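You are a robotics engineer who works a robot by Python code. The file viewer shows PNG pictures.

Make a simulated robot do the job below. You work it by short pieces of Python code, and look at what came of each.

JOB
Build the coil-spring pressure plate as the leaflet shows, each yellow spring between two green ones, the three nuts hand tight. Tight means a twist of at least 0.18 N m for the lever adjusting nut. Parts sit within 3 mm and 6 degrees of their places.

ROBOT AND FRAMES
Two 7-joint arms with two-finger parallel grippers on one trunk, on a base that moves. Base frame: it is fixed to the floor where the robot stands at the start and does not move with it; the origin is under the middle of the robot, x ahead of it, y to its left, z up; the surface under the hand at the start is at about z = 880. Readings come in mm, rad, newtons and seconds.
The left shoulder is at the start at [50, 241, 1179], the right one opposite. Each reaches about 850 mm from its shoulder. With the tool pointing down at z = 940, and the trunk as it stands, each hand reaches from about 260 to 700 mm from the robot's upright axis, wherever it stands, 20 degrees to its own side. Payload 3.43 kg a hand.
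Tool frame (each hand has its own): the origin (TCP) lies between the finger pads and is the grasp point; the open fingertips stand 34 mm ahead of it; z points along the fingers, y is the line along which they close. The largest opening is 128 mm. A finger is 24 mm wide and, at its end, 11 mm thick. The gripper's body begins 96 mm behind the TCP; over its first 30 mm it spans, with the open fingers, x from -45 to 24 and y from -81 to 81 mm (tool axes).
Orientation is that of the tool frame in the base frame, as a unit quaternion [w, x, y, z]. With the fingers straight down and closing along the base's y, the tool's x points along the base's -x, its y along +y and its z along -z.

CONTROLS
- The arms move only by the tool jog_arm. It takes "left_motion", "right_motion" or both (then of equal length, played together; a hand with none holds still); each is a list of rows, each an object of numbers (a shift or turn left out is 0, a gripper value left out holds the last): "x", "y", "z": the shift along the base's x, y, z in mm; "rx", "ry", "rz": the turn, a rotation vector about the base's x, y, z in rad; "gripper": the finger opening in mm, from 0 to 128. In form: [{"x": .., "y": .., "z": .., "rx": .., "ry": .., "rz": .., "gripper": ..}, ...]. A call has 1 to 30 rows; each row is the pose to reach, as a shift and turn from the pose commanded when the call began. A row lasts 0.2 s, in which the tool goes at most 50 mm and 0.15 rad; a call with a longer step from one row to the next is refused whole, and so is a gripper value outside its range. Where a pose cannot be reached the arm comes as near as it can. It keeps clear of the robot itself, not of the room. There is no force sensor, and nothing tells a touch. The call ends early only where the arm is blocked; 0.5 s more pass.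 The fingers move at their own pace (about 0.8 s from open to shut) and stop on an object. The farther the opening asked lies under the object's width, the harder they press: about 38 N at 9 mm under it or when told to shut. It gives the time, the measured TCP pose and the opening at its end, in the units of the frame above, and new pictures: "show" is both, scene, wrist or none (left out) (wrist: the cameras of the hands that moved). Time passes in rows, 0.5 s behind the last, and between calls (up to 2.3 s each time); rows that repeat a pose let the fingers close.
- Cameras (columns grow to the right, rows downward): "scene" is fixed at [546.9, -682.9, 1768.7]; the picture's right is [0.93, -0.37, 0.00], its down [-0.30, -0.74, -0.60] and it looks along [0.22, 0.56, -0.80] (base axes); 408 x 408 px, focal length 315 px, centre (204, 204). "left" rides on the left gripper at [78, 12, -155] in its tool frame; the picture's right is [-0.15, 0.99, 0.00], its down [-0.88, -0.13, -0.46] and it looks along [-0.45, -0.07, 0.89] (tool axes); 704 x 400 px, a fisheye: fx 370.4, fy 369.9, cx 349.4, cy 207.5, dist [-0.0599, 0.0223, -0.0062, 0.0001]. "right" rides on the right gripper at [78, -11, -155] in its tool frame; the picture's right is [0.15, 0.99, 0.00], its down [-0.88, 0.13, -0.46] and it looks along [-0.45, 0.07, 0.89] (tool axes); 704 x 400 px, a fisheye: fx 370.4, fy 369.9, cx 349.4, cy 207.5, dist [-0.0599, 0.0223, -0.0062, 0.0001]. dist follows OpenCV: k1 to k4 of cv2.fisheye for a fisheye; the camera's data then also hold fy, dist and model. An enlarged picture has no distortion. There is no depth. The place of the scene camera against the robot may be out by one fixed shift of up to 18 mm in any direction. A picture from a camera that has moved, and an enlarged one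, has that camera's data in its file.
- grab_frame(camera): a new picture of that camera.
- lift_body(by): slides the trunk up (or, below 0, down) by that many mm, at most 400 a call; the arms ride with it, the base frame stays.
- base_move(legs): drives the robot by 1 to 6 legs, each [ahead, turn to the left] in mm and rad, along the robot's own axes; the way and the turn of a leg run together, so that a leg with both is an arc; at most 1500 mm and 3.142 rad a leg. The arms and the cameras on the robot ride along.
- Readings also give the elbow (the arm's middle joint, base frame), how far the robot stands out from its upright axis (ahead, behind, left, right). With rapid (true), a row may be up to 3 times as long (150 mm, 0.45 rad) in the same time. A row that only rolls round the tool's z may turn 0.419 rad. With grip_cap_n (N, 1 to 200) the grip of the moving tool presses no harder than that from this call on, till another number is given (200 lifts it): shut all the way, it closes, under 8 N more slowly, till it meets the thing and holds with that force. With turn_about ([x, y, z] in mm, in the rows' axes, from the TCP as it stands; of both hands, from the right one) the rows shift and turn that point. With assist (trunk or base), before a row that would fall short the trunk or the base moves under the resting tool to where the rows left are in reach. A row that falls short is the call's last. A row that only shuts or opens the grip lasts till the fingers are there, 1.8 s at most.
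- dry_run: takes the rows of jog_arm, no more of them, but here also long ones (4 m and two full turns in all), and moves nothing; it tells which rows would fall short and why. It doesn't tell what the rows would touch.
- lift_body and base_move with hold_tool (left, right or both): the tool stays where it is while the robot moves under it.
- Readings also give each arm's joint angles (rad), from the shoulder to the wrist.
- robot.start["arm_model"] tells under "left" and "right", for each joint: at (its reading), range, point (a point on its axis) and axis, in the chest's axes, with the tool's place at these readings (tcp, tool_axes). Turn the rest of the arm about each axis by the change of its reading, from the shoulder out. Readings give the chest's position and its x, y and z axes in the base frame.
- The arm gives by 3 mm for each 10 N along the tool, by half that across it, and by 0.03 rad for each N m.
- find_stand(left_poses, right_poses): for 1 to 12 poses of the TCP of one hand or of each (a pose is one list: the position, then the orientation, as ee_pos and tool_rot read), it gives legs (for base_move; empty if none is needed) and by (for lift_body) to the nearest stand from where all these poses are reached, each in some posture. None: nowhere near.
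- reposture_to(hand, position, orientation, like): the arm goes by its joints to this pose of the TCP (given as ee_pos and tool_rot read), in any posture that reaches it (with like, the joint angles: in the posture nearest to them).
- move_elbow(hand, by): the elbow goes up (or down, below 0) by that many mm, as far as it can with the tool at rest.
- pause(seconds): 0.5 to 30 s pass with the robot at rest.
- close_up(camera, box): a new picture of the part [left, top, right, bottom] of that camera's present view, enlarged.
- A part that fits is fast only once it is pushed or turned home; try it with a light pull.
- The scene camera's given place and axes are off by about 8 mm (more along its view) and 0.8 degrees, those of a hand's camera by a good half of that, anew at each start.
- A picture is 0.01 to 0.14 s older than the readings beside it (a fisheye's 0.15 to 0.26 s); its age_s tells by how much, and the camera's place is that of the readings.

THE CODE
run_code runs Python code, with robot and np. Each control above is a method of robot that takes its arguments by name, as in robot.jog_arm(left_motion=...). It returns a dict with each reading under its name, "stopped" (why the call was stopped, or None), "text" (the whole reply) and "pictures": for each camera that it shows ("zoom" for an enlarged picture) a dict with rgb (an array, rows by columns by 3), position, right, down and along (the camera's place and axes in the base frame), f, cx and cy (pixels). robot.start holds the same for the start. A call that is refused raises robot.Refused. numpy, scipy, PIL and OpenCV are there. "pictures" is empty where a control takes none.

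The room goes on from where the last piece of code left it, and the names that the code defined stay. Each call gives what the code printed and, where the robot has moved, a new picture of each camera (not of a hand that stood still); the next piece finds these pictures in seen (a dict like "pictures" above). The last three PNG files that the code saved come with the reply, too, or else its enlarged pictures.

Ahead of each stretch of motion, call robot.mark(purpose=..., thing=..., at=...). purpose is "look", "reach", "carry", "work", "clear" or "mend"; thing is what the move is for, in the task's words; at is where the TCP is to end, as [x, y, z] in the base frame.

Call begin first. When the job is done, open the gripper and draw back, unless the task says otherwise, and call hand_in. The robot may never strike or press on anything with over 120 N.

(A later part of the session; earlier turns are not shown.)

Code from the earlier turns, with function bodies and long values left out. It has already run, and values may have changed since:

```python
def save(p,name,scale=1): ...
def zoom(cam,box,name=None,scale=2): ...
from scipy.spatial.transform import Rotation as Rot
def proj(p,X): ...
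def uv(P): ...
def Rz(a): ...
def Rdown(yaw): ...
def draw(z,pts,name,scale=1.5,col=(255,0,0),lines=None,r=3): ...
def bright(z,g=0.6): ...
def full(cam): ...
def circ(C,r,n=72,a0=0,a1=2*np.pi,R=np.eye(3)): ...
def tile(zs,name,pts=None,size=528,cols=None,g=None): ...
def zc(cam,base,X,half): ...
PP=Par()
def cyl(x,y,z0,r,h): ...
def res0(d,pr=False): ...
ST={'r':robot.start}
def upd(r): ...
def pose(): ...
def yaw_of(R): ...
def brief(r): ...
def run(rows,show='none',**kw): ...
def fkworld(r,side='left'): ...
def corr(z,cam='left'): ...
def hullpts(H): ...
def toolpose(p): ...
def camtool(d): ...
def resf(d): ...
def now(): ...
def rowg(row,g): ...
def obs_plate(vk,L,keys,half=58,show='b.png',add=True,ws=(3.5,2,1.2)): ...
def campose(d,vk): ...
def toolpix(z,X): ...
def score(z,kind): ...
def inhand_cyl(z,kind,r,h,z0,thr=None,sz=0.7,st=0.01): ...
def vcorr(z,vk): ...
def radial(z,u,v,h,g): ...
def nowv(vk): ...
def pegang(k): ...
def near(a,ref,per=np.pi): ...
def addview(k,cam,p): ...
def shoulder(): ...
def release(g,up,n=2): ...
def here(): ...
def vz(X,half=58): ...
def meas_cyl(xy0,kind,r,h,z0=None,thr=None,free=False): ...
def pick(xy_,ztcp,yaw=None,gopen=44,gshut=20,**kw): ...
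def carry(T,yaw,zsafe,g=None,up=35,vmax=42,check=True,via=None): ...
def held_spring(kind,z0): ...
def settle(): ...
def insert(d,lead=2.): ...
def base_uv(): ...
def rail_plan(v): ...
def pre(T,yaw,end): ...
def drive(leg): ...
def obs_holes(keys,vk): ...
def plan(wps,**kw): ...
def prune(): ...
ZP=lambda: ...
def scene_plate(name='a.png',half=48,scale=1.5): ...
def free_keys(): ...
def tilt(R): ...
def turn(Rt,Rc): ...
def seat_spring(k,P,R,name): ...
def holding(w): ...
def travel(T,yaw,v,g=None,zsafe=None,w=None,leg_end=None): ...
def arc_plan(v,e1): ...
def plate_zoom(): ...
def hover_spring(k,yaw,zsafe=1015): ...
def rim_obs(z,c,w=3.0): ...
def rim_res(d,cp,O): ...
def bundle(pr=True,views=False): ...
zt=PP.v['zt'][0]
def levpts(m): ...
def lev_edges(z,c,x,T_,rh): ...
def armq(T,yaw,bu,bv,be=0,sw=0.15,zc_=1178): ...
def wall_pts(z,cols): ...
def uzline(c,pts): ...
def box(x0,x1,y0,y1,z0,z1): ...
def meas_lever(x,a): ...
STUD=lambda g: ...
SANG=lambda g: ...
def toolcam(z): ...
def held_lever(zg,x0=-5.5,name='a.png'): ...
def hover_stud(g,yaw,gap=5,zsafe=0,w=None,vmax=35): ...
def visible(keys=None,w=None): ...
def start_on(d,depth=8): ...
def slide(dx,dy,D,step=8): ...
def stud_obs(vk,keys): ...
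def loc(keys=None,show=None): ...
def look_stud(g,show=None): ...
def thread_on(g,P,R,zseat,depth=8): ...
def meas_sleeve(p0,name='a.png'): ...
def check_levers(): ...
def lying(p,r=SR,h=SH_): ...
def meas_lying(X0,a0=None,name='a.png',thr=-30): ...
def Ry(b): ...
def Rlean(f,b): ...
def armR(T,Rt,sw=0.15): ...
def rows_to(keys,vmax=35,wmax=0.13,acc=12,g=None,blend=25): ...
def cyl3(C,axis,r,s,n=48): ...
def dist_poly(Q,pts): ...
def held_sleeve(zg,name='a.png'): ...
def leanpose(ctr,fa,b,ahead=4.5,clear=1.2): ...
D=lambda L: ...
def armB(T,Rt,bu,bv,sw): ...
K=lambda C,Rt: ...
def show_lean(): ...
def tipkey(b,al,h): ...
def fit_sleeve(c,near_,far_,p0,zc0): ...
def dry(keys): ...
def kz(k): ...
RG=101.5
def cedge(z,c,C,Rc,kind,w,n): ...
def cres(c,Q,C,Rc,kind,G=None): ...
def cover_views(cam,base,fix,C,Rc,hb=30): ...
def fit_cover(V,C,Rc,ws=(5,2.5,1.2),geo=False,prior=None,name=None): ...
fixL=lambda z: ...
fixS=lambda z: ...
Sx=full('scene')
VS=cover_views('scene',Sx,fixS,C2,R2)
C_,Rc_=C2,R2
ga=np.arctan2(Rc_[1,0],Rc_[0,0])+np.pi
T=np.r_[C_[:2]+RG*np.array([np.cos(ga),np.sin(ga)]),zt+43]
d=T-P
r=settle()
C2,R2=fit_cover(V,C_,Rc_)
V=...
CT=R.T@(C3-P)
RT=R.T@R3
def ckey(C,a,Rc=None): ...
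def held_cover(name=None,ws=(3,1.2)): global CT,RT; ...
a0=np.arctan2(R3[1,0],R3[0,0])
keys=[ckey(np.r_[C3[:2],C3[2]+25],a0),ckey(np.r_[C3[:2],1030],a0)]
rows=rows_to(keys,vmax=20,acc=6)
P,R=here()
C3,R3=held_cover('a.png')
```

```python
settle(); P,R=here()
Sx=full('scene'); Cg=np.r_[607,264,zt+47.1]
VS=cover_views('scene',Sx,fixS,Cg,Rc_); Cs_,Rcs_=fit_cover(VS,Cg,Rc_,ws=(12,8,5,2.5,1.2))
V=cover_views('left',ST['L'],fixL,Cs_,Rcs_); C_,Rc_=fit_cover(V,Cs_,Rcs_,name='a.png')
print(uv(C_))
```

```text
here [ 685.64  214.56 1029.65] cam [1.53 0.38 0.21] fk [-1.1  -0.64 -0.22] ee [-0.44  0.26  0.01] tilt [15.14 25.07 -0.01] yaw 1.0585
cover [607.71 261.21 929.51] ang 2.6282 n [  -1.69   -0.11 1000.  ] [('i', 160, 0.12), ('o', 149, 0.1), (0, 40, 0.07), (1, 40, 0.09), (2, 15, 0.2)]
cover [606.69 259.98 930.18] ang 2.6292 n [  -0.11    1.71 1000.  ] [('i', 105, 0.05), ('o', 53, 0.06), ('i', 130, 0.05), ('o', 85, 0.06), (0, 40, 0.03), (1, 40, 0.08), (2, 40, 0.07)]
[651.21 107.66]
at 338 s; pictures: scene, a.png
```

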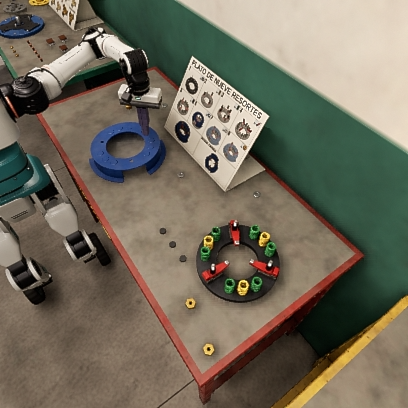

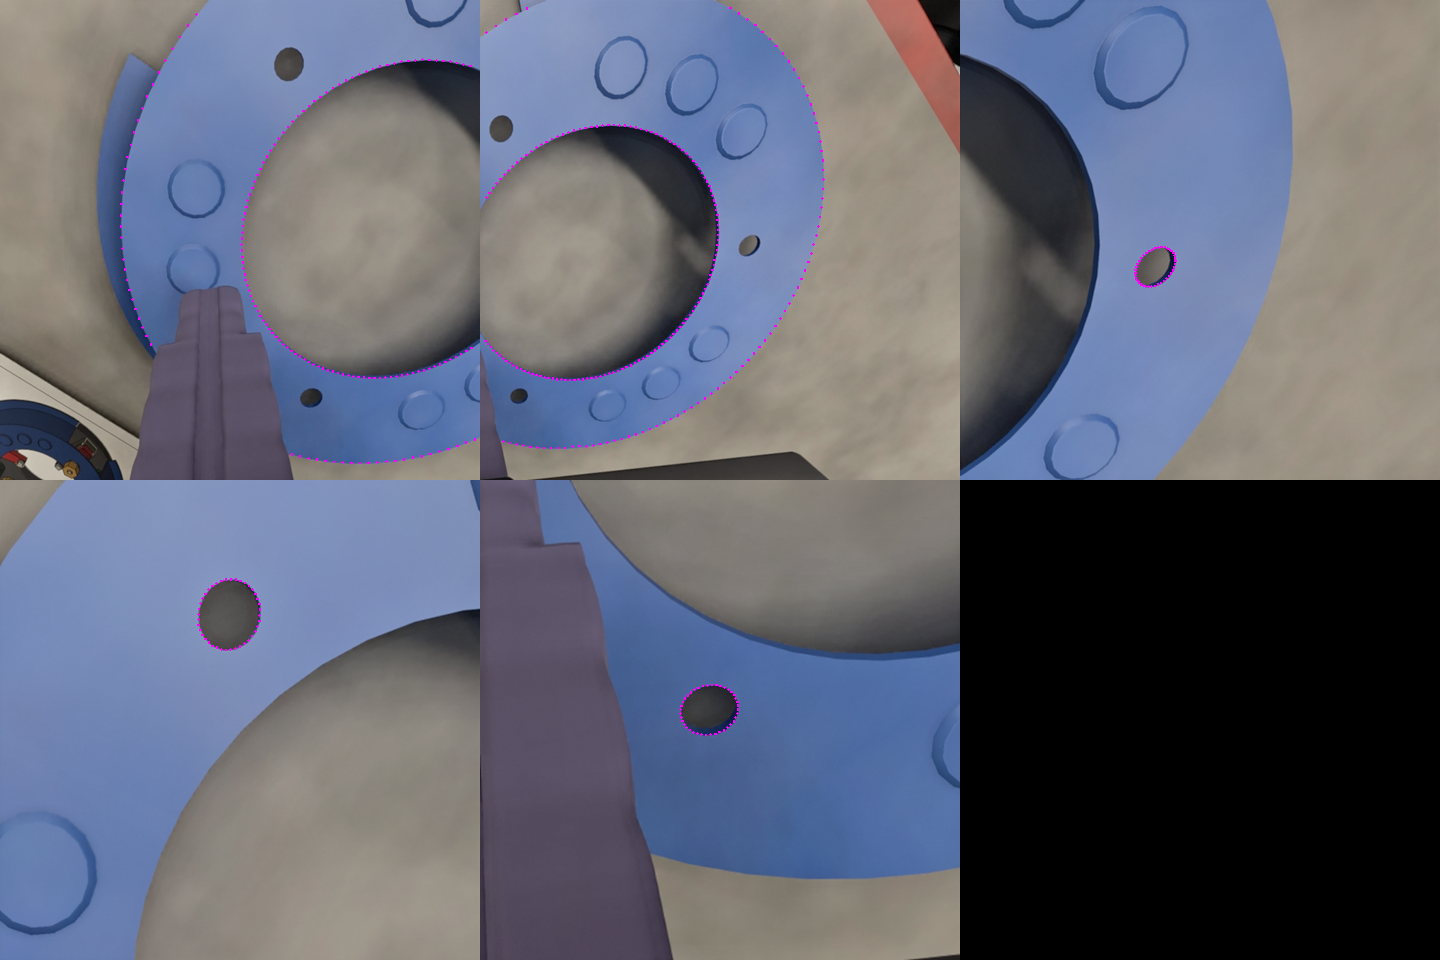

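```python
z=zoom('left',[270,140,430,300]); ct=toolcam(z)
pts=[]
for zz in range(34,-60,-10):
    for y in (-20,-15,-10,10,15,20): pts.append([11.5,y,zz])
draw(bright(z,0.55),proj(ct,np.array(pts,float)),'a.png',1.3,r=2,col=(0,255,0))
a0=np.arctan2(Rc_[1,0],Rc_[0,0]); ywc=a0-2*np.pi/3
for zz in (922,1025): print(armR(np.r_[C_[:2],zz],Rdown(ywc),0.2))
keys=[(np.r_[C_[:2],985],Rdown(ywc)),(np.r_[C_[:2],zt+40],Rdown(ywc))]
rows=rows_to(keys,vmax=32,acc=12,g=96,blend=20); print(len(rows),robot.dry_run(left_motion=rows+[dict(rows[-1],z=rows[-1]['z']+105)])['text'])
```

```text
(array([ 1.32,  2.31, -1.51,  2.45, -1.56,  1.36, -1.14]), array([ 556.19,  549.97, 1219.28]))
(array([ 1.14,  2.41, -1.02,  2.39, -1.17,  1.51, -1.22]), array([ 532.69,  551.21, 1271.47]))
9 every row is in reach
at 338 s; pictures: scene, a.png
```

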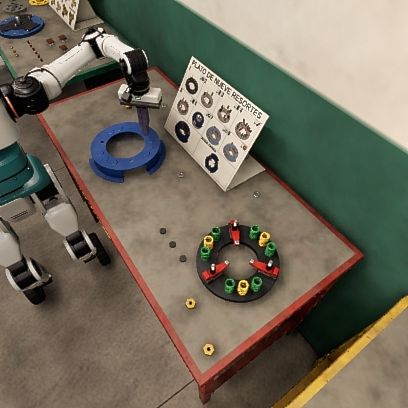

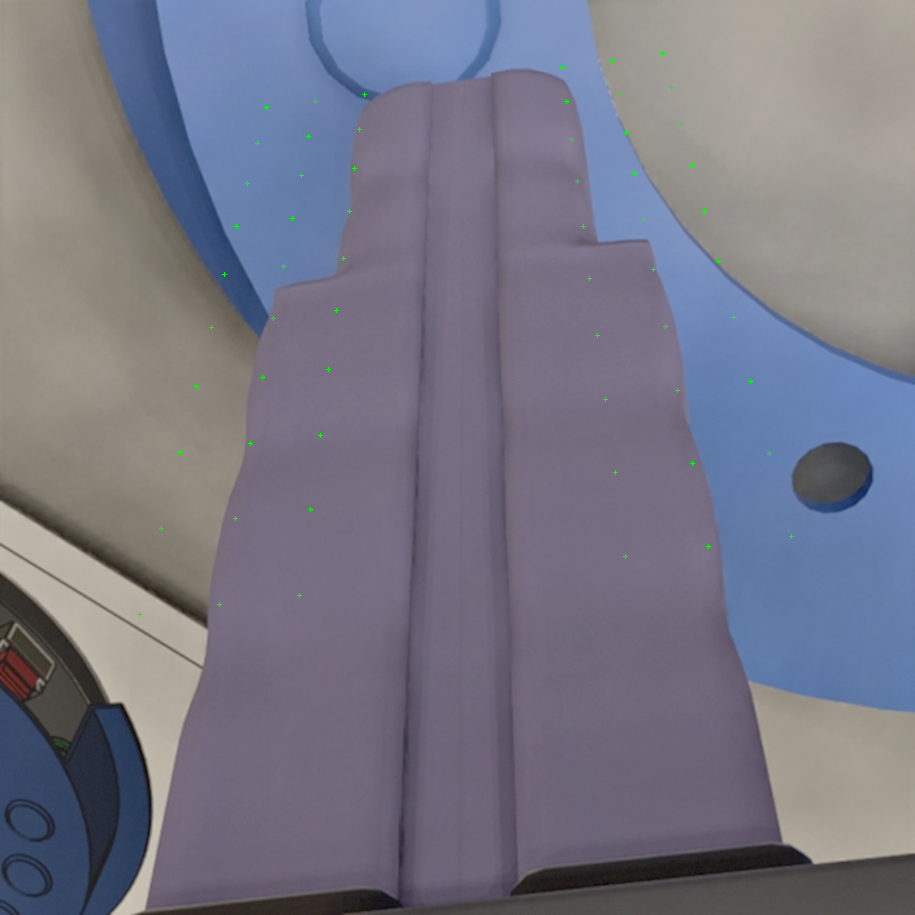

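```python
T=np.r_[C_[:2],C_[2]-12.3]
keys=[(np.r_[C_[:2],985],Rdown(ywc)),(T+[0,0,6],Rdown(ywc))]
rows=rows_to(keys,vmax=30,acc=10,g=96,blend=20)
robot.mark(purpose='mend',thing='blue cover',at=[float(a) for a in T])
run(rows); settle(); P,R=here(); ST['yaw']=ywc
V=cover_views('left',ST['L'],fixL,C_,Rc_); C2,R2=fit_cover(V,C_,Rc_,name='a.png'); print('cover in tool',R.T@(C2-P),(R.T@R2)[:,2]*1e3)
```

```text
t 340.4 P [607.5, 262.4, 923.1] q [0.001, -0.265, 0.964, 0.0] w 96.2 j [1.422, 2.316, -1.546, 2.45, -1.573, 1.442, -1.143] elb [551.9, 556.0, 1196.5] chest [121.2, 300.3, 1168.5] stop None
here [607.77 263.12 923.59] cam [0.81 0.59 0.82] fk [-0.45  0.19 -0.69] ee [-0.36 -0.77 -0.13] tilt [ 2.49 -2.31 -0.  ] yaw 0.5378
cover [607.14 261.2  930.33] ang 2.6284 n [   1.32   -0.22 1000.  ] [('i', 56, 0.04), ('o', 37, 0.05), ('i', 48, 0.04), ('o', 32, 0.05), (0, 40, 0.02), (1, 40, 0.03)]
cover in tool [ 1.5  -1.32 -6.74] [  -4.27    0.09 -999.99]
at 341 s; pictures: scene, left, a.png
```

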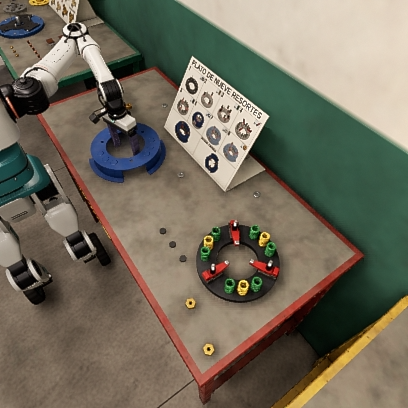

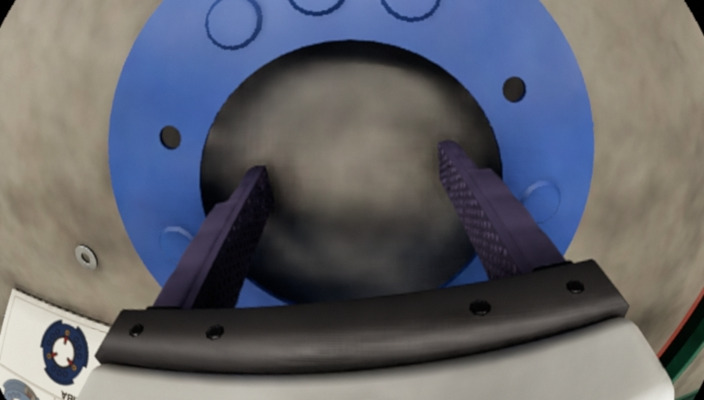

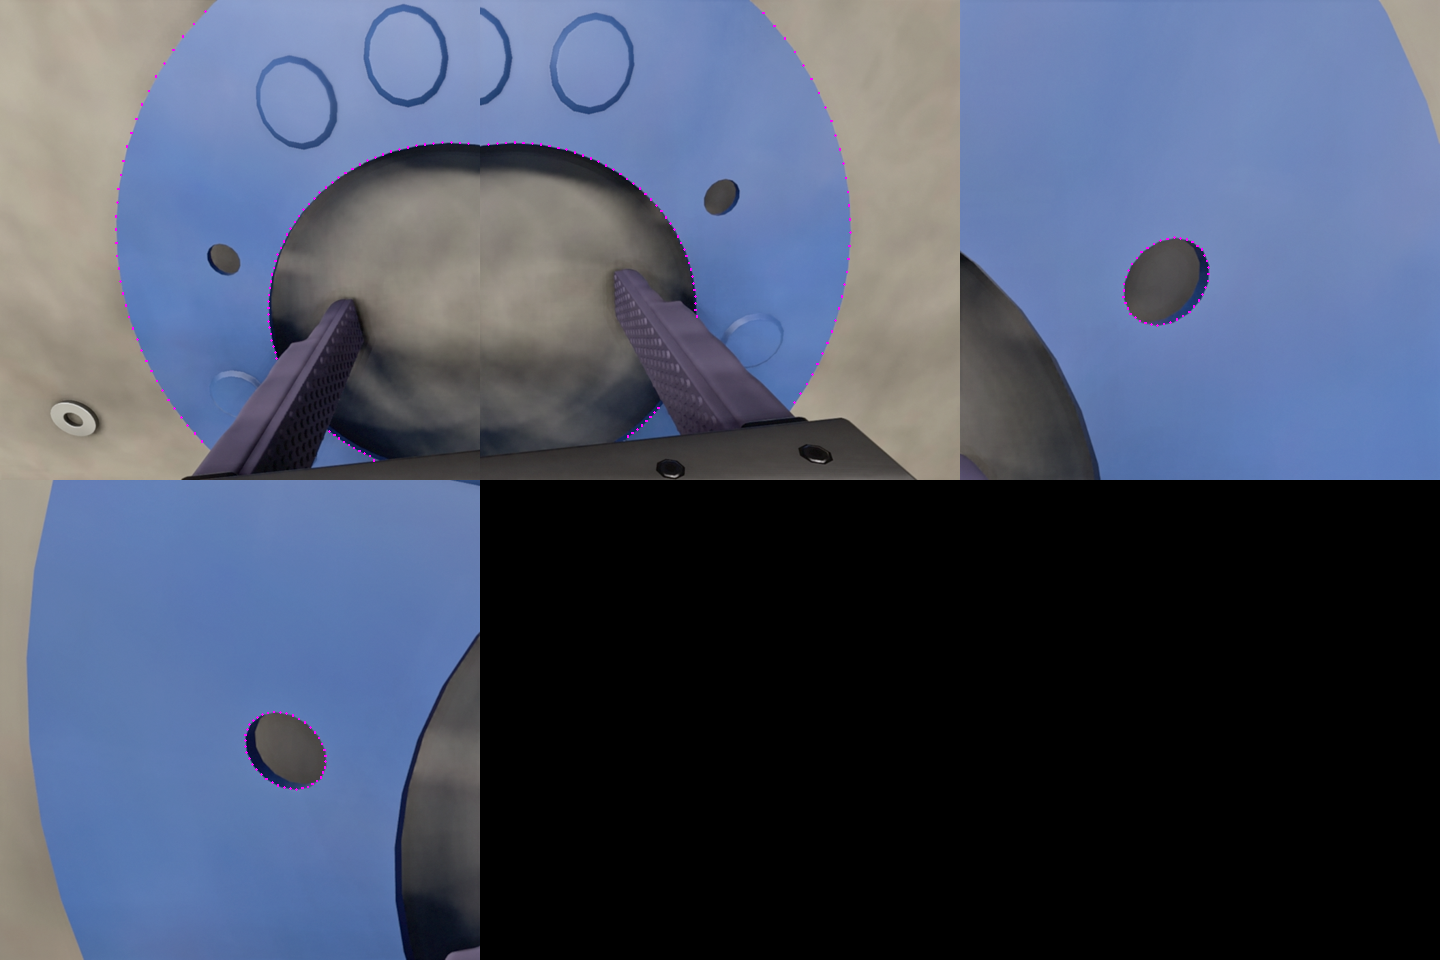

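```python
T=np.r_[C2[:2],C2[2]-12.5]; d=T-P; print(d)
rows=[dict(x=d[0]*.7,y=d[1]*.7,z=d[2]*.6),dict(x=d[0],y=d[1],z=d[2])]; rows=[{k:float(v) for k,v in r_.items()} for r_ in rows]; rows+=[rowg(rows[-1],128)]
run(rows); brief(settle()); P,R=here()
V=cover_views('left',ST['L'],fixL,C2,R2); C2,R2=fit_cover(V,C2,R2); CT=R.T@(C2-P); RT=R.T@R2; print('cover in tool',CT,RT[:,2]*1e3)
robot.mark(purpose='carry',thing='blue cover',at=[float(a) for a in P+[0,0,10]])
run([dict(z=2.),dict(z=6.),dict(z=10.)]); settle(); P,R=here(); C3,R3=held_cover('a.png',ws=(7,3,1.2))
```

```text
[-0.63 -1.92 -5.77]
t 346.4 P [606.3, 259.6, 915.9] q [0.001, -0.266, 0.964, 0.003] w 109.6 j [1.417, 2.3, -1.564, 2.447, -1.588, 1.428, -1.129] elb [556.5, 556.4, 1199.1] chest [121.2, 300.5, 1168.5] stop None
t 347.1 P [606.3, 259.6, 915.9] q [0.001, -0.266, 0.964, 0.003] w 109.6 j [1.417, 2.3, -1.564, 2.447, -1.588, 1.428, -1.129] elb [556.5, 556.4, 1199.1] chest [121.2, 300.5, 1168.5] stop None
here [606.67 260.69 917.17] cam [0.41 0.88 0.76] fk [0.05 0.36 0.45] ee [-0.46 -1.24 -1.2 ] tilt [ 4.16 -0.46 -0.  ] yaw 0.5379
cover [606.76 260.61 929.45] ang 2.6287 n [   0.81    1.62 1000.  ] [('i', 52, 0.04), ('o', 35, 0.05), ('i', 45, 0.04), ('o', 31, 0.06), (0, 40, 0.03), (1, 40, 0.04)]
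cover in tool [ -0.06  -0.07 -12.28] [  -4.04    4.31 -999.98]
t 349.6 P [607.4, 259.8, 921.9] q [0.0, -0.266, 0.964, 0.001] w 109.6 j [1.415, 2.299, -1.541, 2.449, -1.571, 1.438, -1.127] elb [559.9, 550.4, 1198.7] chest [122.4, 299.4, 1167.9] stop None
here [608.16 258.27 921.88] cam [ 1.72 -0.76  0.27] fk [-0.97 -0.41 -0.35] ee [-0.75  1.17  0.08] tilt [ 3.03  0.07 -0.  ] yaw 0.5354
cover [608.25 258.18 934.16] ang 2.626 n [   0.76    2.27 1000.  ] [('i', 52, 0.04), ('o', 35, 0.05), ('i', 45, 0.03), ('o', 30, 0.04), (0, 40, 0.03), (1, 40, 0.04)]
in-hand change [ 0.02 -0.02  0.  ] [-0.11 -0.75  0.27]
at 352 s; pictures: scene, left, a.png
```

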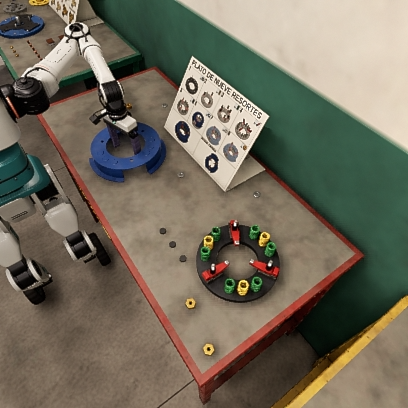

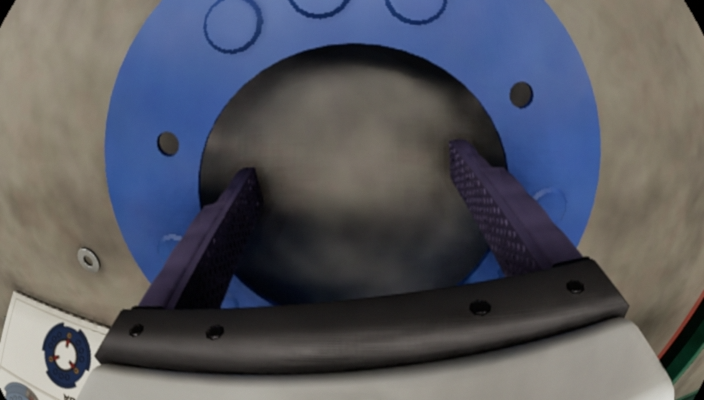

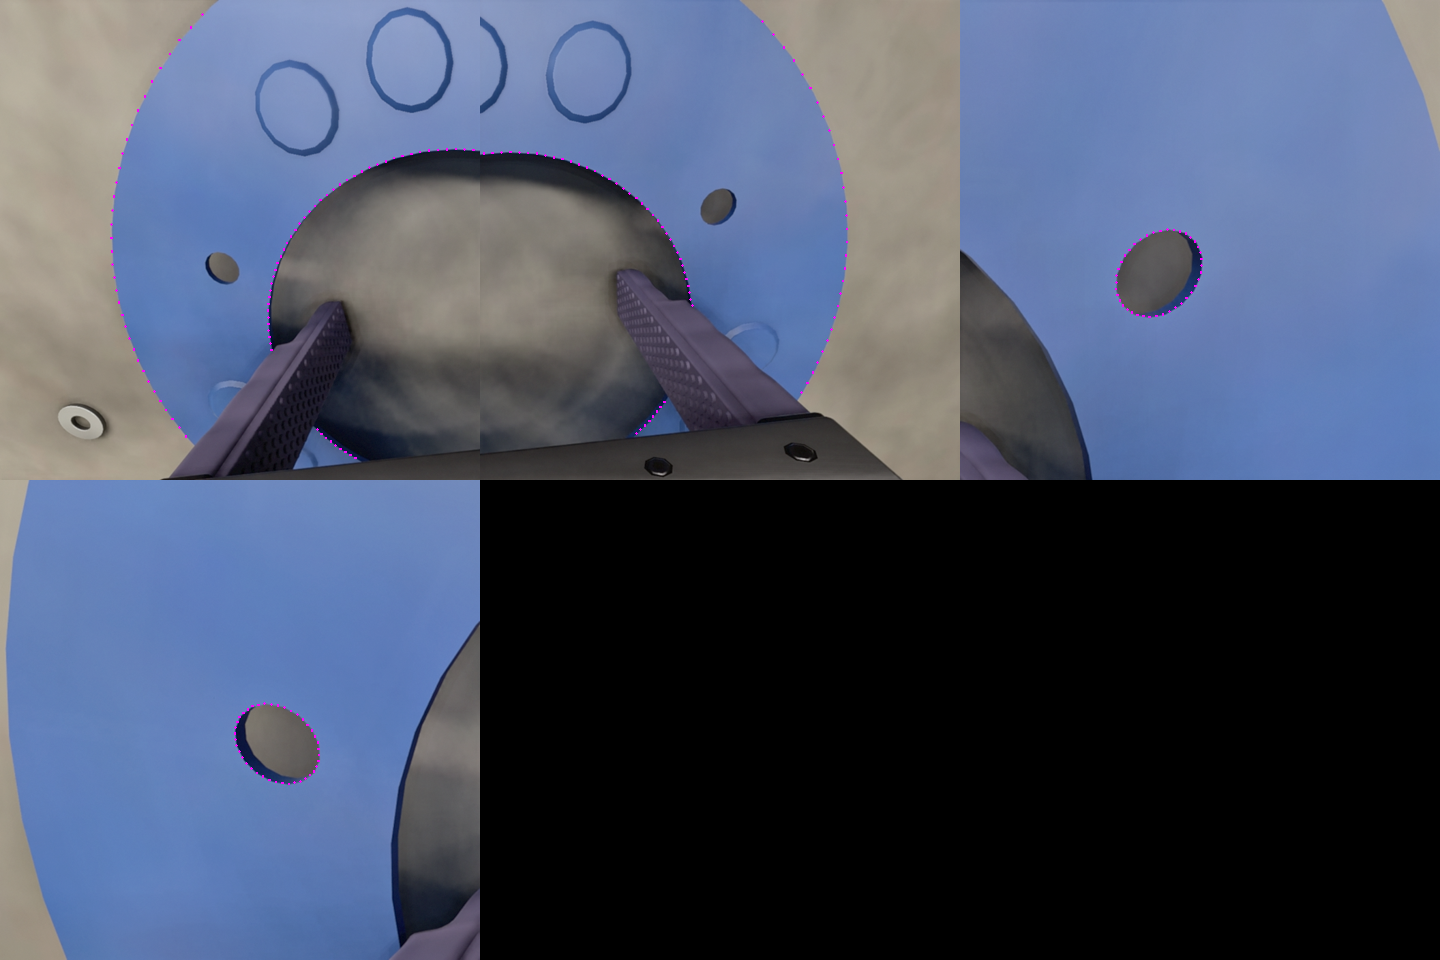

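```python
robot.mark(purpose='carry',thing='blue cover',at=[float(a) for a in np.r_[P[:2],1030-12.3]])
run([dict(z=float(z_)) for z_ in (2,7,14,21,27,31,33)]); holding(109.6); P,R=here(); CT0=CT.copy(); C3,R3=held_cover(ws=(7,3,1.2))
if np.linalg.norm(CT-CT0)<0.5:
    a0=np.arctan2(R3[1,0],R3[0,0])
    rows=rows_to([ckey(np.r_[C3[:2],1030],a0)],vmax=16,acc=5); run(rows); holding(109.6); settle(); P,R=here(); C3,R3=held_cover('a.png')
```

```text
t 353.9 P [606.2, 258.2, 955.2] q [0.0, -0.266, 0.964, 0.001] w 109.6 j [1.442, 2.307, -1.403, 2.449, -1.461, 1.552, -1.131] elb [554.1, 553.0, 1195.0] chest [122.4, 299.3, 1167.8] stop None
here [606.93 258.01 955.67] cam [1.5  0.31 0.64] fk [-0.68 -0.34 -0.24] ee [-0.82  0.03 -0.4 ] tilt [ 2.11  0.26 -0.  ] yaw 0.5361
cover [607.01 257.92 967.94] ang 2.6269 n [   0.63    3.02 1000.  ] [('i', 52, 0.05), ('o', 35, 0.04), ('i', 45, 0.03), ('o', 30, 0.06), (0, 40, 0.03), (1, 40, 0.04)]
in-hand change [0.02 0.   0.01] [ 0.02 -0.35 -0.21]
t 358.3 P [605.9, 257.1, 1016.9] q [-0.001, -0.266, 0.964, 0.002] w 109.6 j [1.44, 2.283, -1.143, 2.4, -1.267, 1.728, -1.119] elb [560.6, 548.7, 1204.9] chest [121.4, 299.4, 1168.1] stop None
here [ 605.98  257.4  1016.77] cam [1.07 0.2  0.62] fk [-0.91  0.16 -0.52] ee [-0.17 -0.36 -0.11] tilt [ 2.    0.41 -0.  ] yaw 0.5346
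cover [ 606.03  257.31 1029.02] ang 2.6254 n [  0.71   3.28 999.99] [('i', 52, 0.05), ('o', 35, 0.05), ('i', 44, 0.04), ('o', 30, 0.05), (0, 40, 0.04), (1, 40, 0.05)]
in-hand change [0.02 0.01 0.03] [ 0.17  0.01 -0.02]
at 360 s; pictures: scene, left, a.png
```

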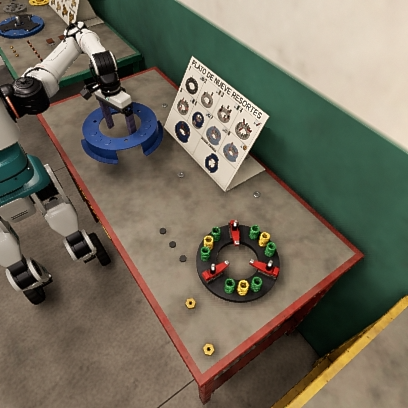

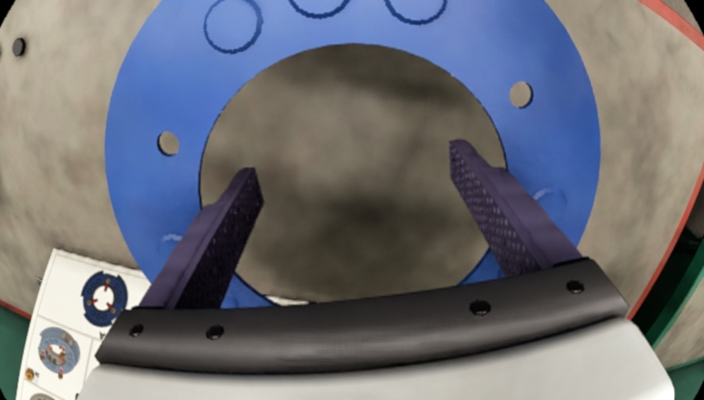

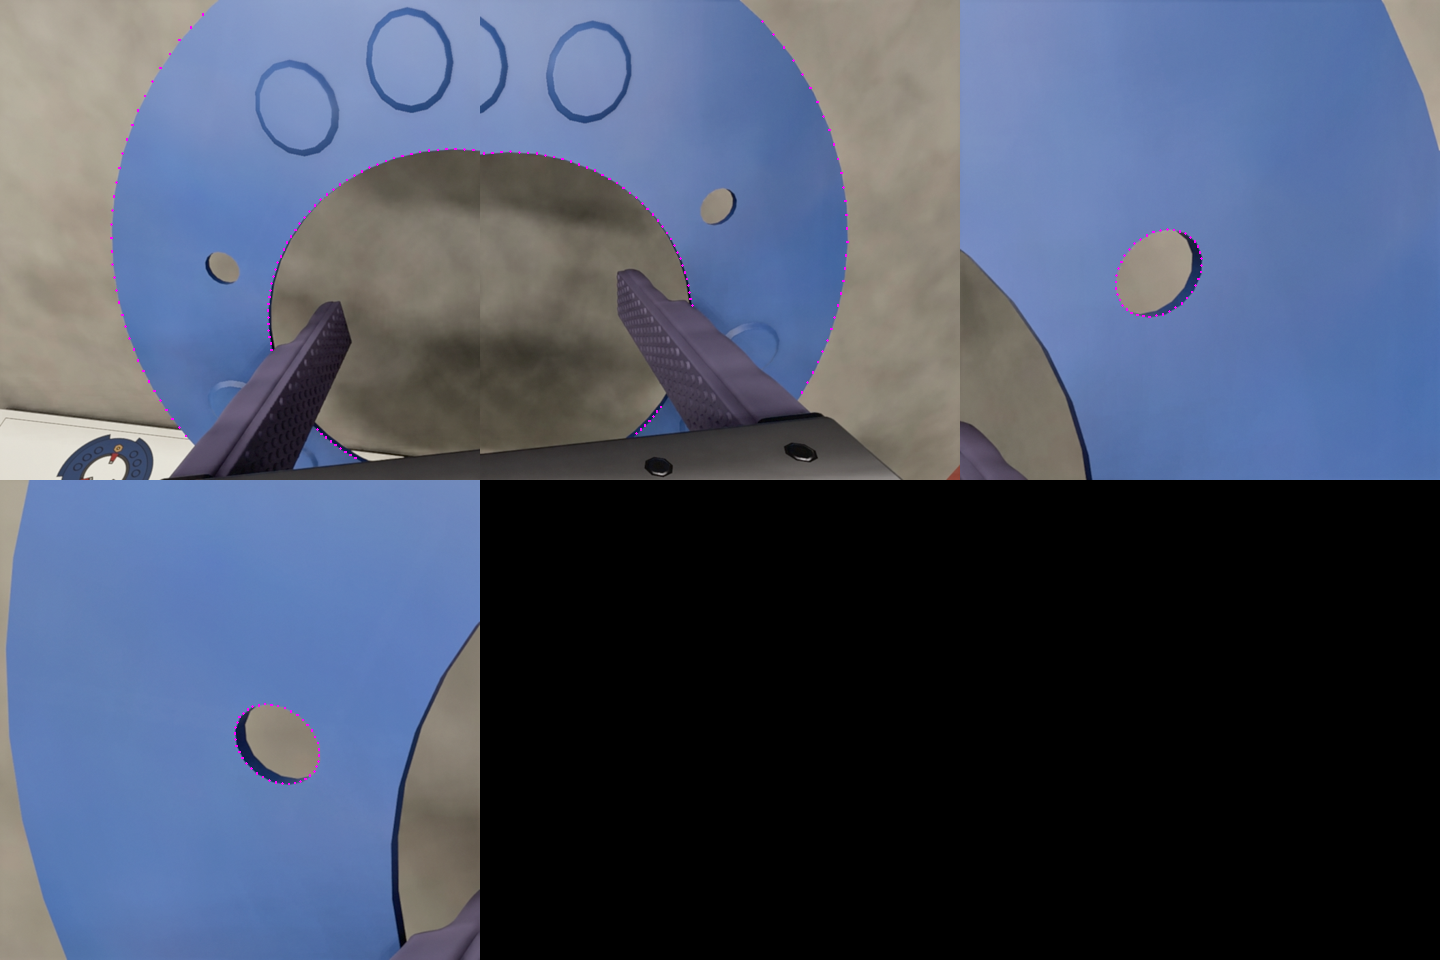

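```python
PC=PP.v['plate'][:2].copy(); AT=SANG(1)
robot.mark(purpose='carry',thing='blue cover',at=[float(a) for a in np.r_[PC,985-12.3]])
leg,end=rail_plan(5); print(leg,end); drive(leg); holding(109.6); P,R=here(); C3,R3=held_cover()
keys=[ckey(np.r_[PC,1030],AT)]
rows=rows_to(keys,vmax=28,wmax=0.08,acc=5); print(len(rows))
t=robot.dry_run(left_motion=rows+[dict(rows[-1],z=rows[-1]['z']-85)])['text']; print(t)
if t.startswith('every row is in reach'):
    run(rows); holding(109.6); settle(); P,R=here(); C3,R3=held_cover()
    Sx=full('scene'); VS=cover_views('scene',Sx,fixS,C3,R3); Cs_,Rcs_=fit_cover(VS,C3,R3); save(bright(VS[0][0],0.7),'b.png',2); save(ST['L'],'a.png',1.5)
    print('target',PC,AT-2*np.pi)
```

```text
[256.96649123404376, -0.009386370588541679] [189.2    5.    -1.34]
t 378.2 P [666.2, -1.0, 1016.6] q [0.0, -0.259, 0.966, 0.002] w 109.6 j [1.44, 2.283, -1.145, 2.402, -1.269, 1.728, -1.119] elb [627.8, 292.1, 1203.2] chest [183.4, 48.5, 1169.2] stop None
base [189.68   3.33  -0.01] None
here [ 666.81   -0.03 1016.59] cam [ 1.21  1.16 -0.44] fk [-0.51 -0.03  0.36] ee [-0.7  -1.13  0.08] tilt [ 2.44 -1.49 -0.  ] yaw 0.5217
cover [ 666.81   -0.12 1028.77] ang 2.6125 n [ -1.08   3.17 999.99] [('i', 52, 0.06), ('o', 35, 0.05), ('i', 45, 0.04), ('o', 30, 0.05), (0, 40, 0.03), (1, 40, 0.05)]
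in-hand change [0.02 0.02 0.06] [0.27 0.2  0.03]
19
every row is in reach
t 384.9 P [811.4, -317.4, 1012.0] q [0.0, -0.596, 0.803, 0.007] w 109.6 j [1.428, 1.059, -1.03, 1.1, -1.827, 1.915, -0.548] elb [721.0, -48.2, 1155.1] chest [183.0, 48.2, 1169.4] stop None
here [ 811.54 -316.69 1012.44] cam [1.21 0.23 0.56] fk [-1.21  0.45 -0.18] ee [ 0.   -0.68 -0.38] tilt [10.57  6.89 -0.04] yaw 1.2752
cover [ 811.75 -316.78 1024.6 ] ang -2.9174 n [  4.44  -5.34 999.98] [('i', 45, 0.04), ('o', 35, 0.04), ('i', 45, 0.05), ('o', 30, 0.05), (0, 40, 0.03), (1, 40, 0.03)]
in-hand change [-0.09 -0.04  0.02] [-0.79  1.14  0.11]
cover [ 812.09 -316.62 1026.2 ] ang -2.9156 n [  5.77  -7.09 999.96] [('i', 90, 0.12), ('o', 133, 0.09), (0, 40, 0.04), (1, 40, 0.14), (2, 0, None)]
target [ 811.68 -315.48] -2.9212132854399453
at 389 s; pictures: scene, right, left, b.png, a.png
```

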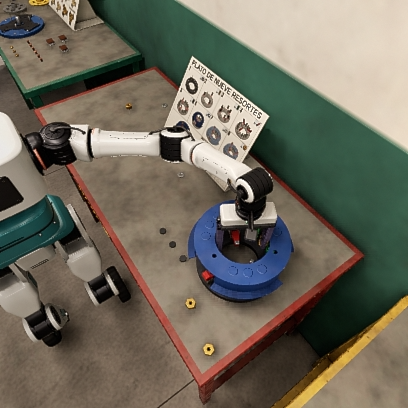

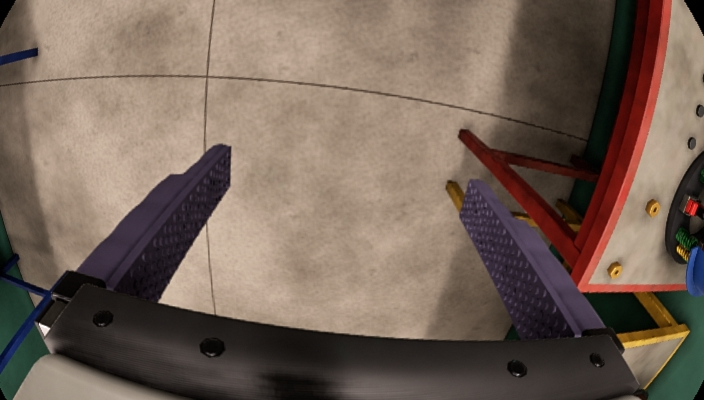

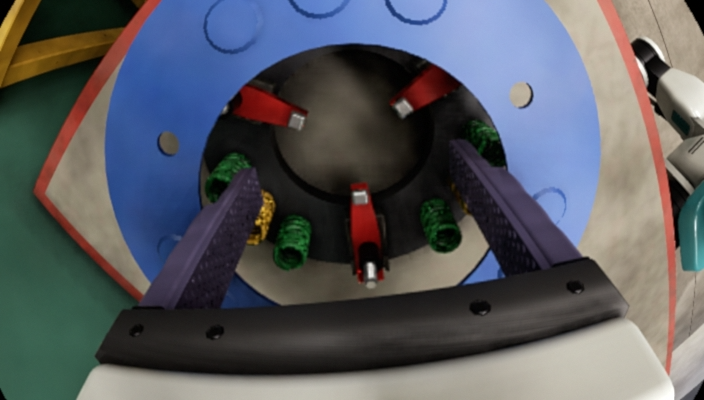

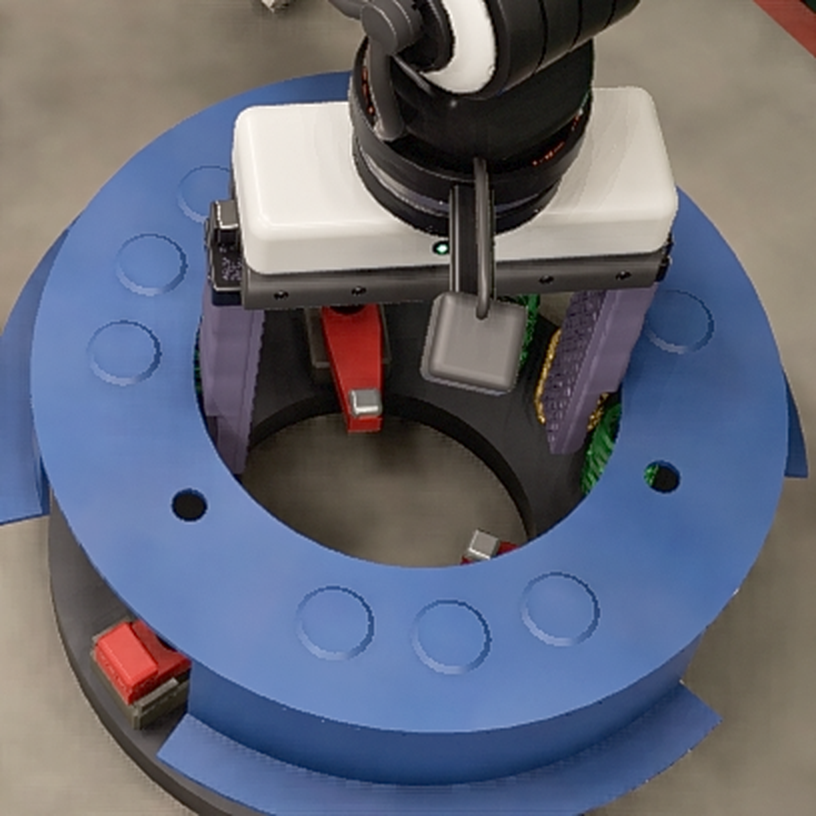

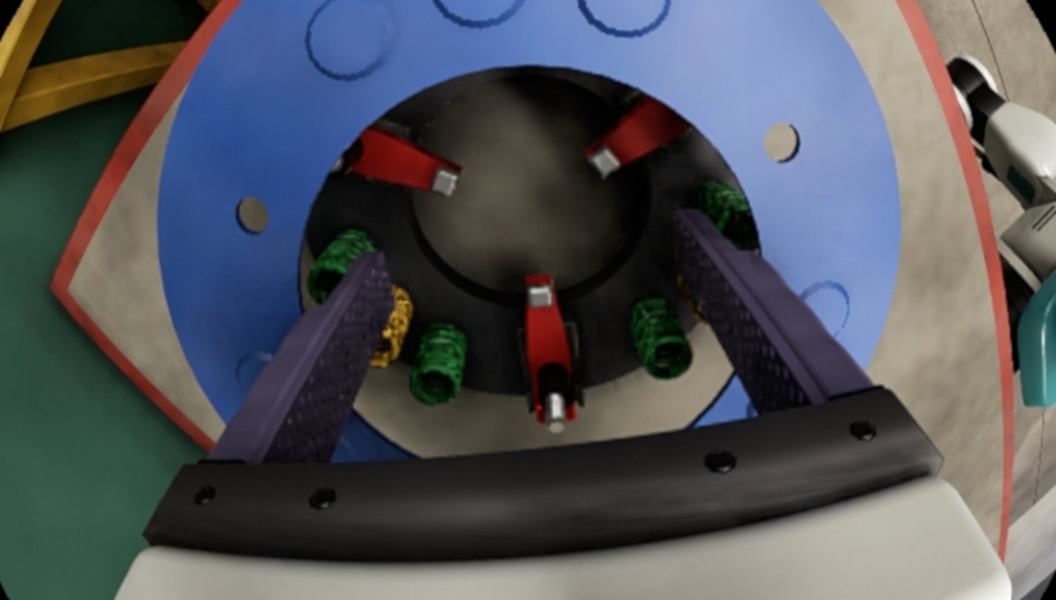

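```python
P,R=loc(keys=['s0'],show='c.png'); C3=P+R@CT; R3=R@RT; print(C3,np.arctan2(R3[1,0],R3[0,0]),R3[:,2]*1e3)
Cm=(C3+Cs_)/2; print('mean',Cm)
def holes_err(C,Rc): 
    return np.array([STUD((k+1)%3)-(C+Rc@(92*np.array([np.cos(k*2*np.pi/3),np.sin(k*2*np.pi/3),0]))) for k in range(3)])
print(holes_err(C3,R3)); print(holes_err(Cs_,Rcs_))
assert np.abs(holes_err(C3,R3)[:,:2]).max()<4
rows=rows_to([ckey(np.r_[PC,1012],AT),ckey(np.r_[PC,979],AT)],vmax=14,acc=5,blend=8)
run(rows); holding(109.6); settle(); P,R=here(); C3,R3=held_cover('a.png')
Sx=full('scene'); VS=cover_views('scene',Sx,fixS,C3,R3); Cs_,Rcs_=fit_cover(VS,C3,R3)
print(holes_err(C3,R3)); print(holes_err(Cs_,Rcs_))
zs=[];ps=[]
for g in (1,2):
    z,c=vz(STUD(g),25); zs.append(z); ps.append(proj(c,circ(STUD(g),3.5,24)))
for g in (1,2):
    z=zc('scene',fixS(Sx),STUD(g),10); zs.append(z); ps.append(proj(fixS(z),circ(STUD(g),3.5,24)))
tile(zs,'b.png',ps,size=560,cols=2,g=0.6)
```

```text
here [ 811.54 -316.7  1012.44] cam [1.2  0.22 0.55] fk [-1.21  0.46 -0.18] ee [ 0.   -0.68 -0.37] tilt [10.53  6.91 -0.04] yaw 1.2752
s0 [-1.13 -0.92  0.  ] 3.45 0.02  | 
loc pts 1 res [-0.38 -1.17] rim 12 0.1 n [-0.16  0.38 -0.18  0.81  0.2  -0.18] sd [0.34 0.32 0.3 ] P [ 812.56 -315.97 1012.86] tilt [11.35  7.11 -0.04]
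[ 812.77 -316.06 1025.02] -2.917511900762679 [  4.66  -6.12 999.97]
mean [ 812.43 -316.34 1025.61]
[[ -1.17   0.91 -56.15]
 [ -1.34   0.35 -55.15]
 [ -0.77   0.49 -56.26]]
[[ -0.54   1.64 -57.4 ]
 [ -0.79   0.78 -56.19]
 [  0.07   0.99 -57.5 ]]
t 394.9 P [810.6, -315.8, 966.6] q [-0.001, -0.593, 0.805, 0.0] w 109.6 j [1.314, 1.098, -1.037, 1.161, -1.803, 1.796, -0.529] elb [726.7, -35.1, 1141.4] chest [183.1, 48.3, 1169.4] stop None
here [ 810.91 -315.73  966.84] cam [1.57 0.11 0.83] fk [-1.29  0.13 -1.16] ee [-0.27 -0.25  0.33] tilt [ 1.33 -0.06 -0.  ] yaw 1.2658
cover [ 811.04 -315.72  978.97] ang -2.9267 n [ -2.54   3.47 999.99] [('i', 52, 0.04), ('o', 35, 0.03), ('i', 45, 0.04), ('o', 30, 0.04), (0, 40, 0.03), (1, 40, 0.04)]
in-hand change [ 0.01 -0.01  0.03] [-0.06 -0.46 -0.01]
cover [ 811.42 -316.26  980.33] ang -2.9223 n [ -1.59   4.86 999.99] [('i', 89, 0.11), ('o', 135, 0.11), (0, 40, 0.07), (1, 40, 0.18), (2, 0, None)]
[[  0.74  -0.26  -9.64]
 [  1.01   0.57 -10.19]
 [  0.16   0.39  -9.57]]
[[  0.27   0.68 -11.11]
 [  0.33   0.83 -11.59]
 [  0.17   0.81 -10.78]]
at 402 s; pictures: scene, left, c.png, a.png, b.png
```

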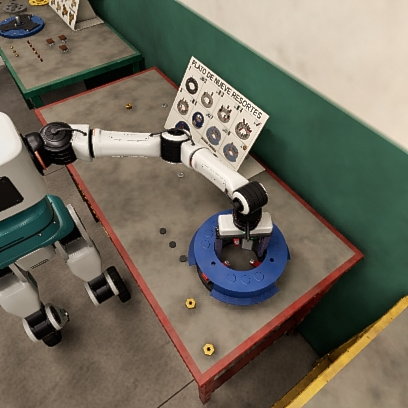

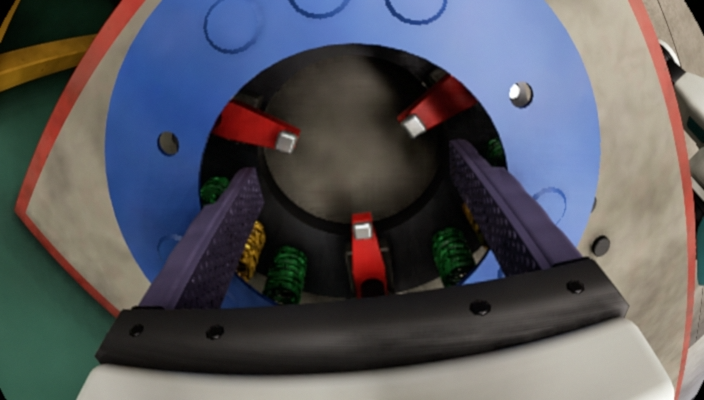

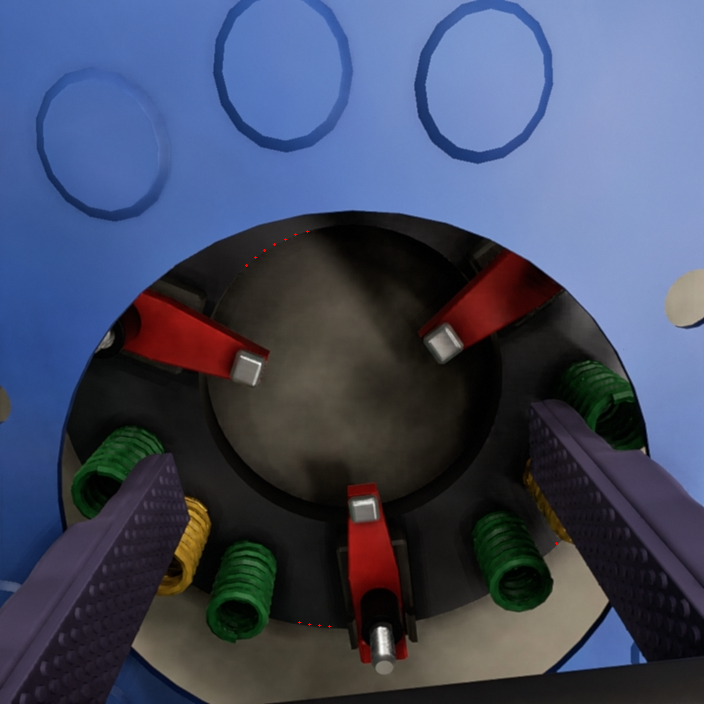

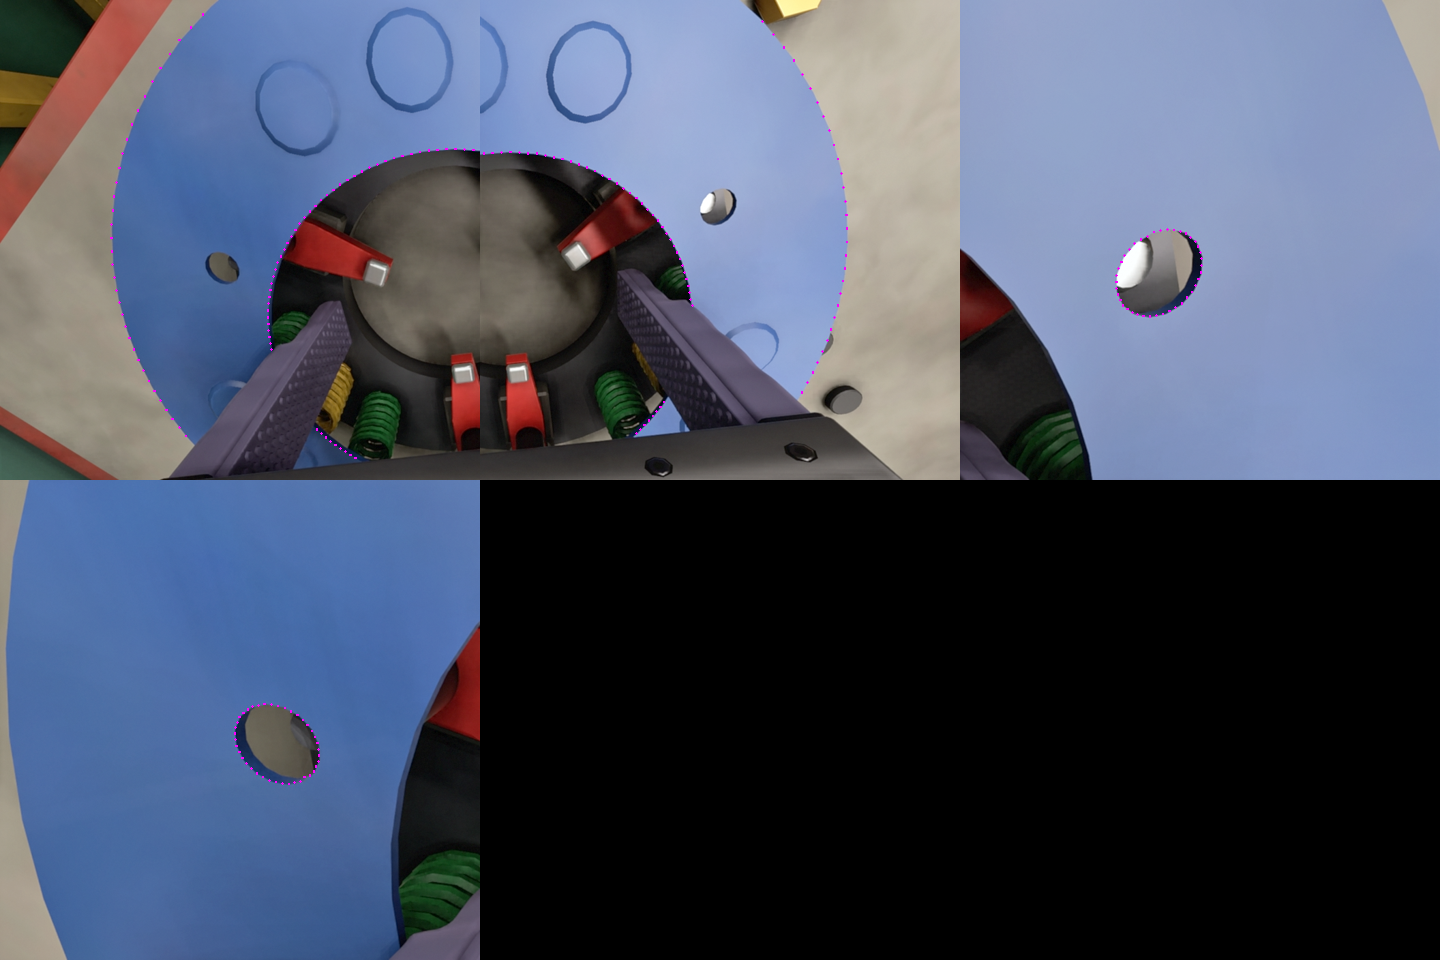

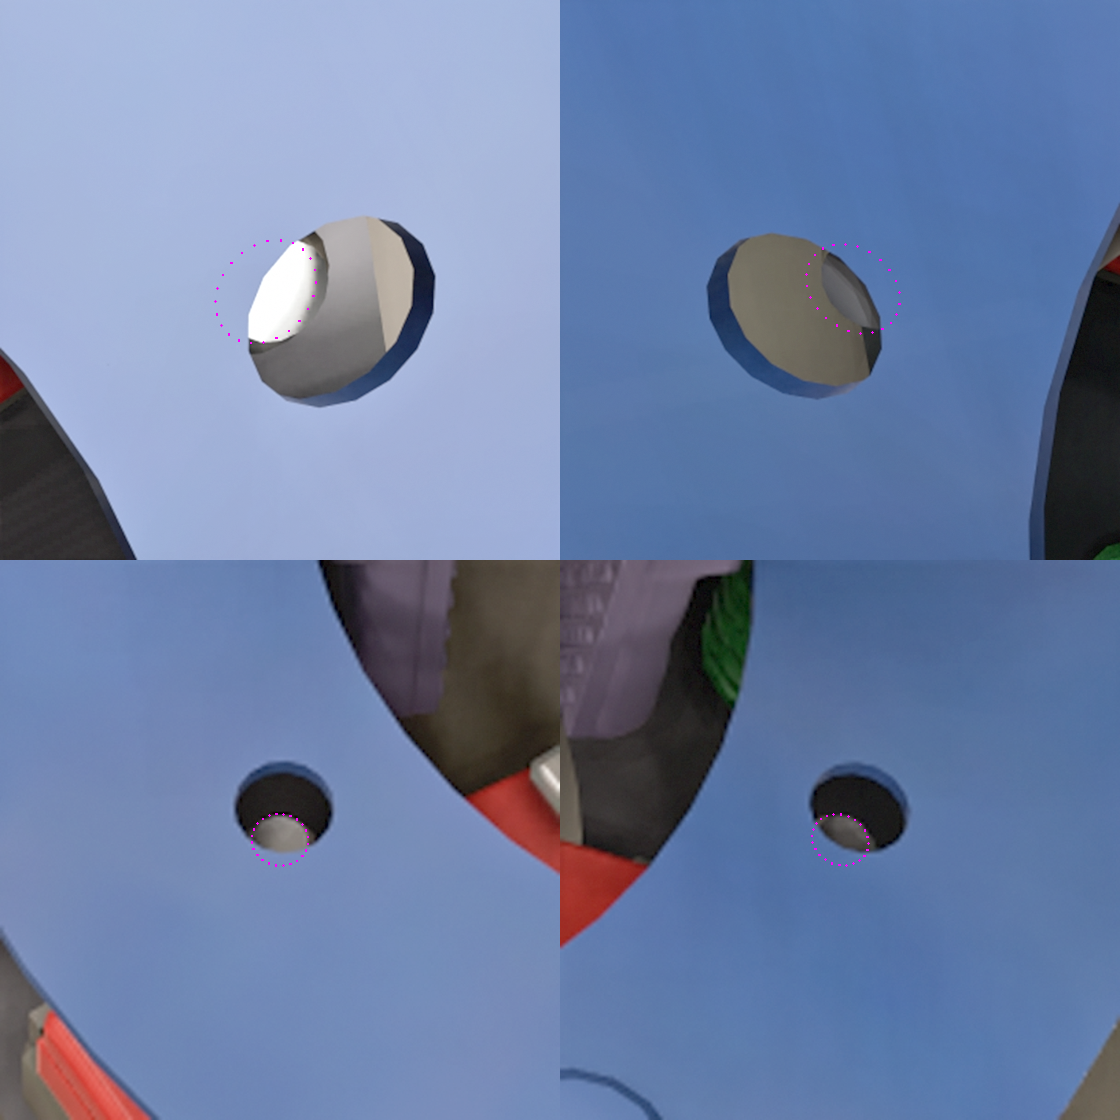

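```python
w_=np.array([0.004,0.002,0.003])
rows=[dict(x=0.45,y=0.5,z=-z_,rx=w_[0],ry=w_[1],rz=w_[2]) for z_ in (1.,4.,7.,10.,13.,16.,19.)]
rows=[{k:float(v) for k,v in r_.items()} for r_ in rows]
robot.mark(purpose='carry',thing='blue cover',at=[float(a) for a in np.r_[PC,949-12.3]])
run(rows); holding(109.6); settle(); P,R=here(); C3,R3=held_cover('a.png')
Sx=full('scene'); VS=cover_views('scene',Sx,fixS,C3,R3); Cs_,Rcs_=fit_cover(VS,C3,R3)
print(holes_err(C3,R3)); print(holes_err(Cs_,Rcs_)); save(bright(VS[0][0],0.7),'b.png',2)
```

```text
t 404.0 P [811.6, -315.8, 947.8] q [-0.001, -0.593, 0.805, 0.0] w 109.6 j [1.274, 1.103, -1.042, 1.162, -1.799, 1.754, -0.531] elb [724.6, -29.1, 1133.9] chest [182.9, 48.3, 1169.4] stop None
here [ 811.74 -315.59  947.86] cam [1.16 1.07 0.25] fk [-1.06 -0.39 -0.46] ee [-0.1  -0.68  0.21] tilt [0.2  2.09 0.  ] yaw 1.2707
cover [ 811.89 -315.59  959.96] ang -2.9218 n [ -0.42   4.48 999.99] [('i', 51, 0.04), ('o', 35, 0.04), ('i', 45, 0.04), ('o', 30, 0.05), (0, 27, 0.04), (1, 37, 0.1)]
in-hand change [ 0.02 -0.01  0.03] [-0.03 -0.1   0.05]
cover [ 812.61 -315.75  961.63] ang -2.9203 n [  0.08   3.76 999.99] [('i', 89, 0.1), ('o', 135, 0.1), (0, 40, 0.1), (1, 40, 0.28), (2, 0, None)]
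[[-0.21  0.05  9.15]
 [-0.17  0.14  8.88]
 [-0.27  0.13  9.59]]
[[-0.96  0.34  7.45]
 [-0.99  0.2   7.29]
 [-0.85  0.24  7.87]]
at 409 s; pictures: scene, left, a.png, b.png
```

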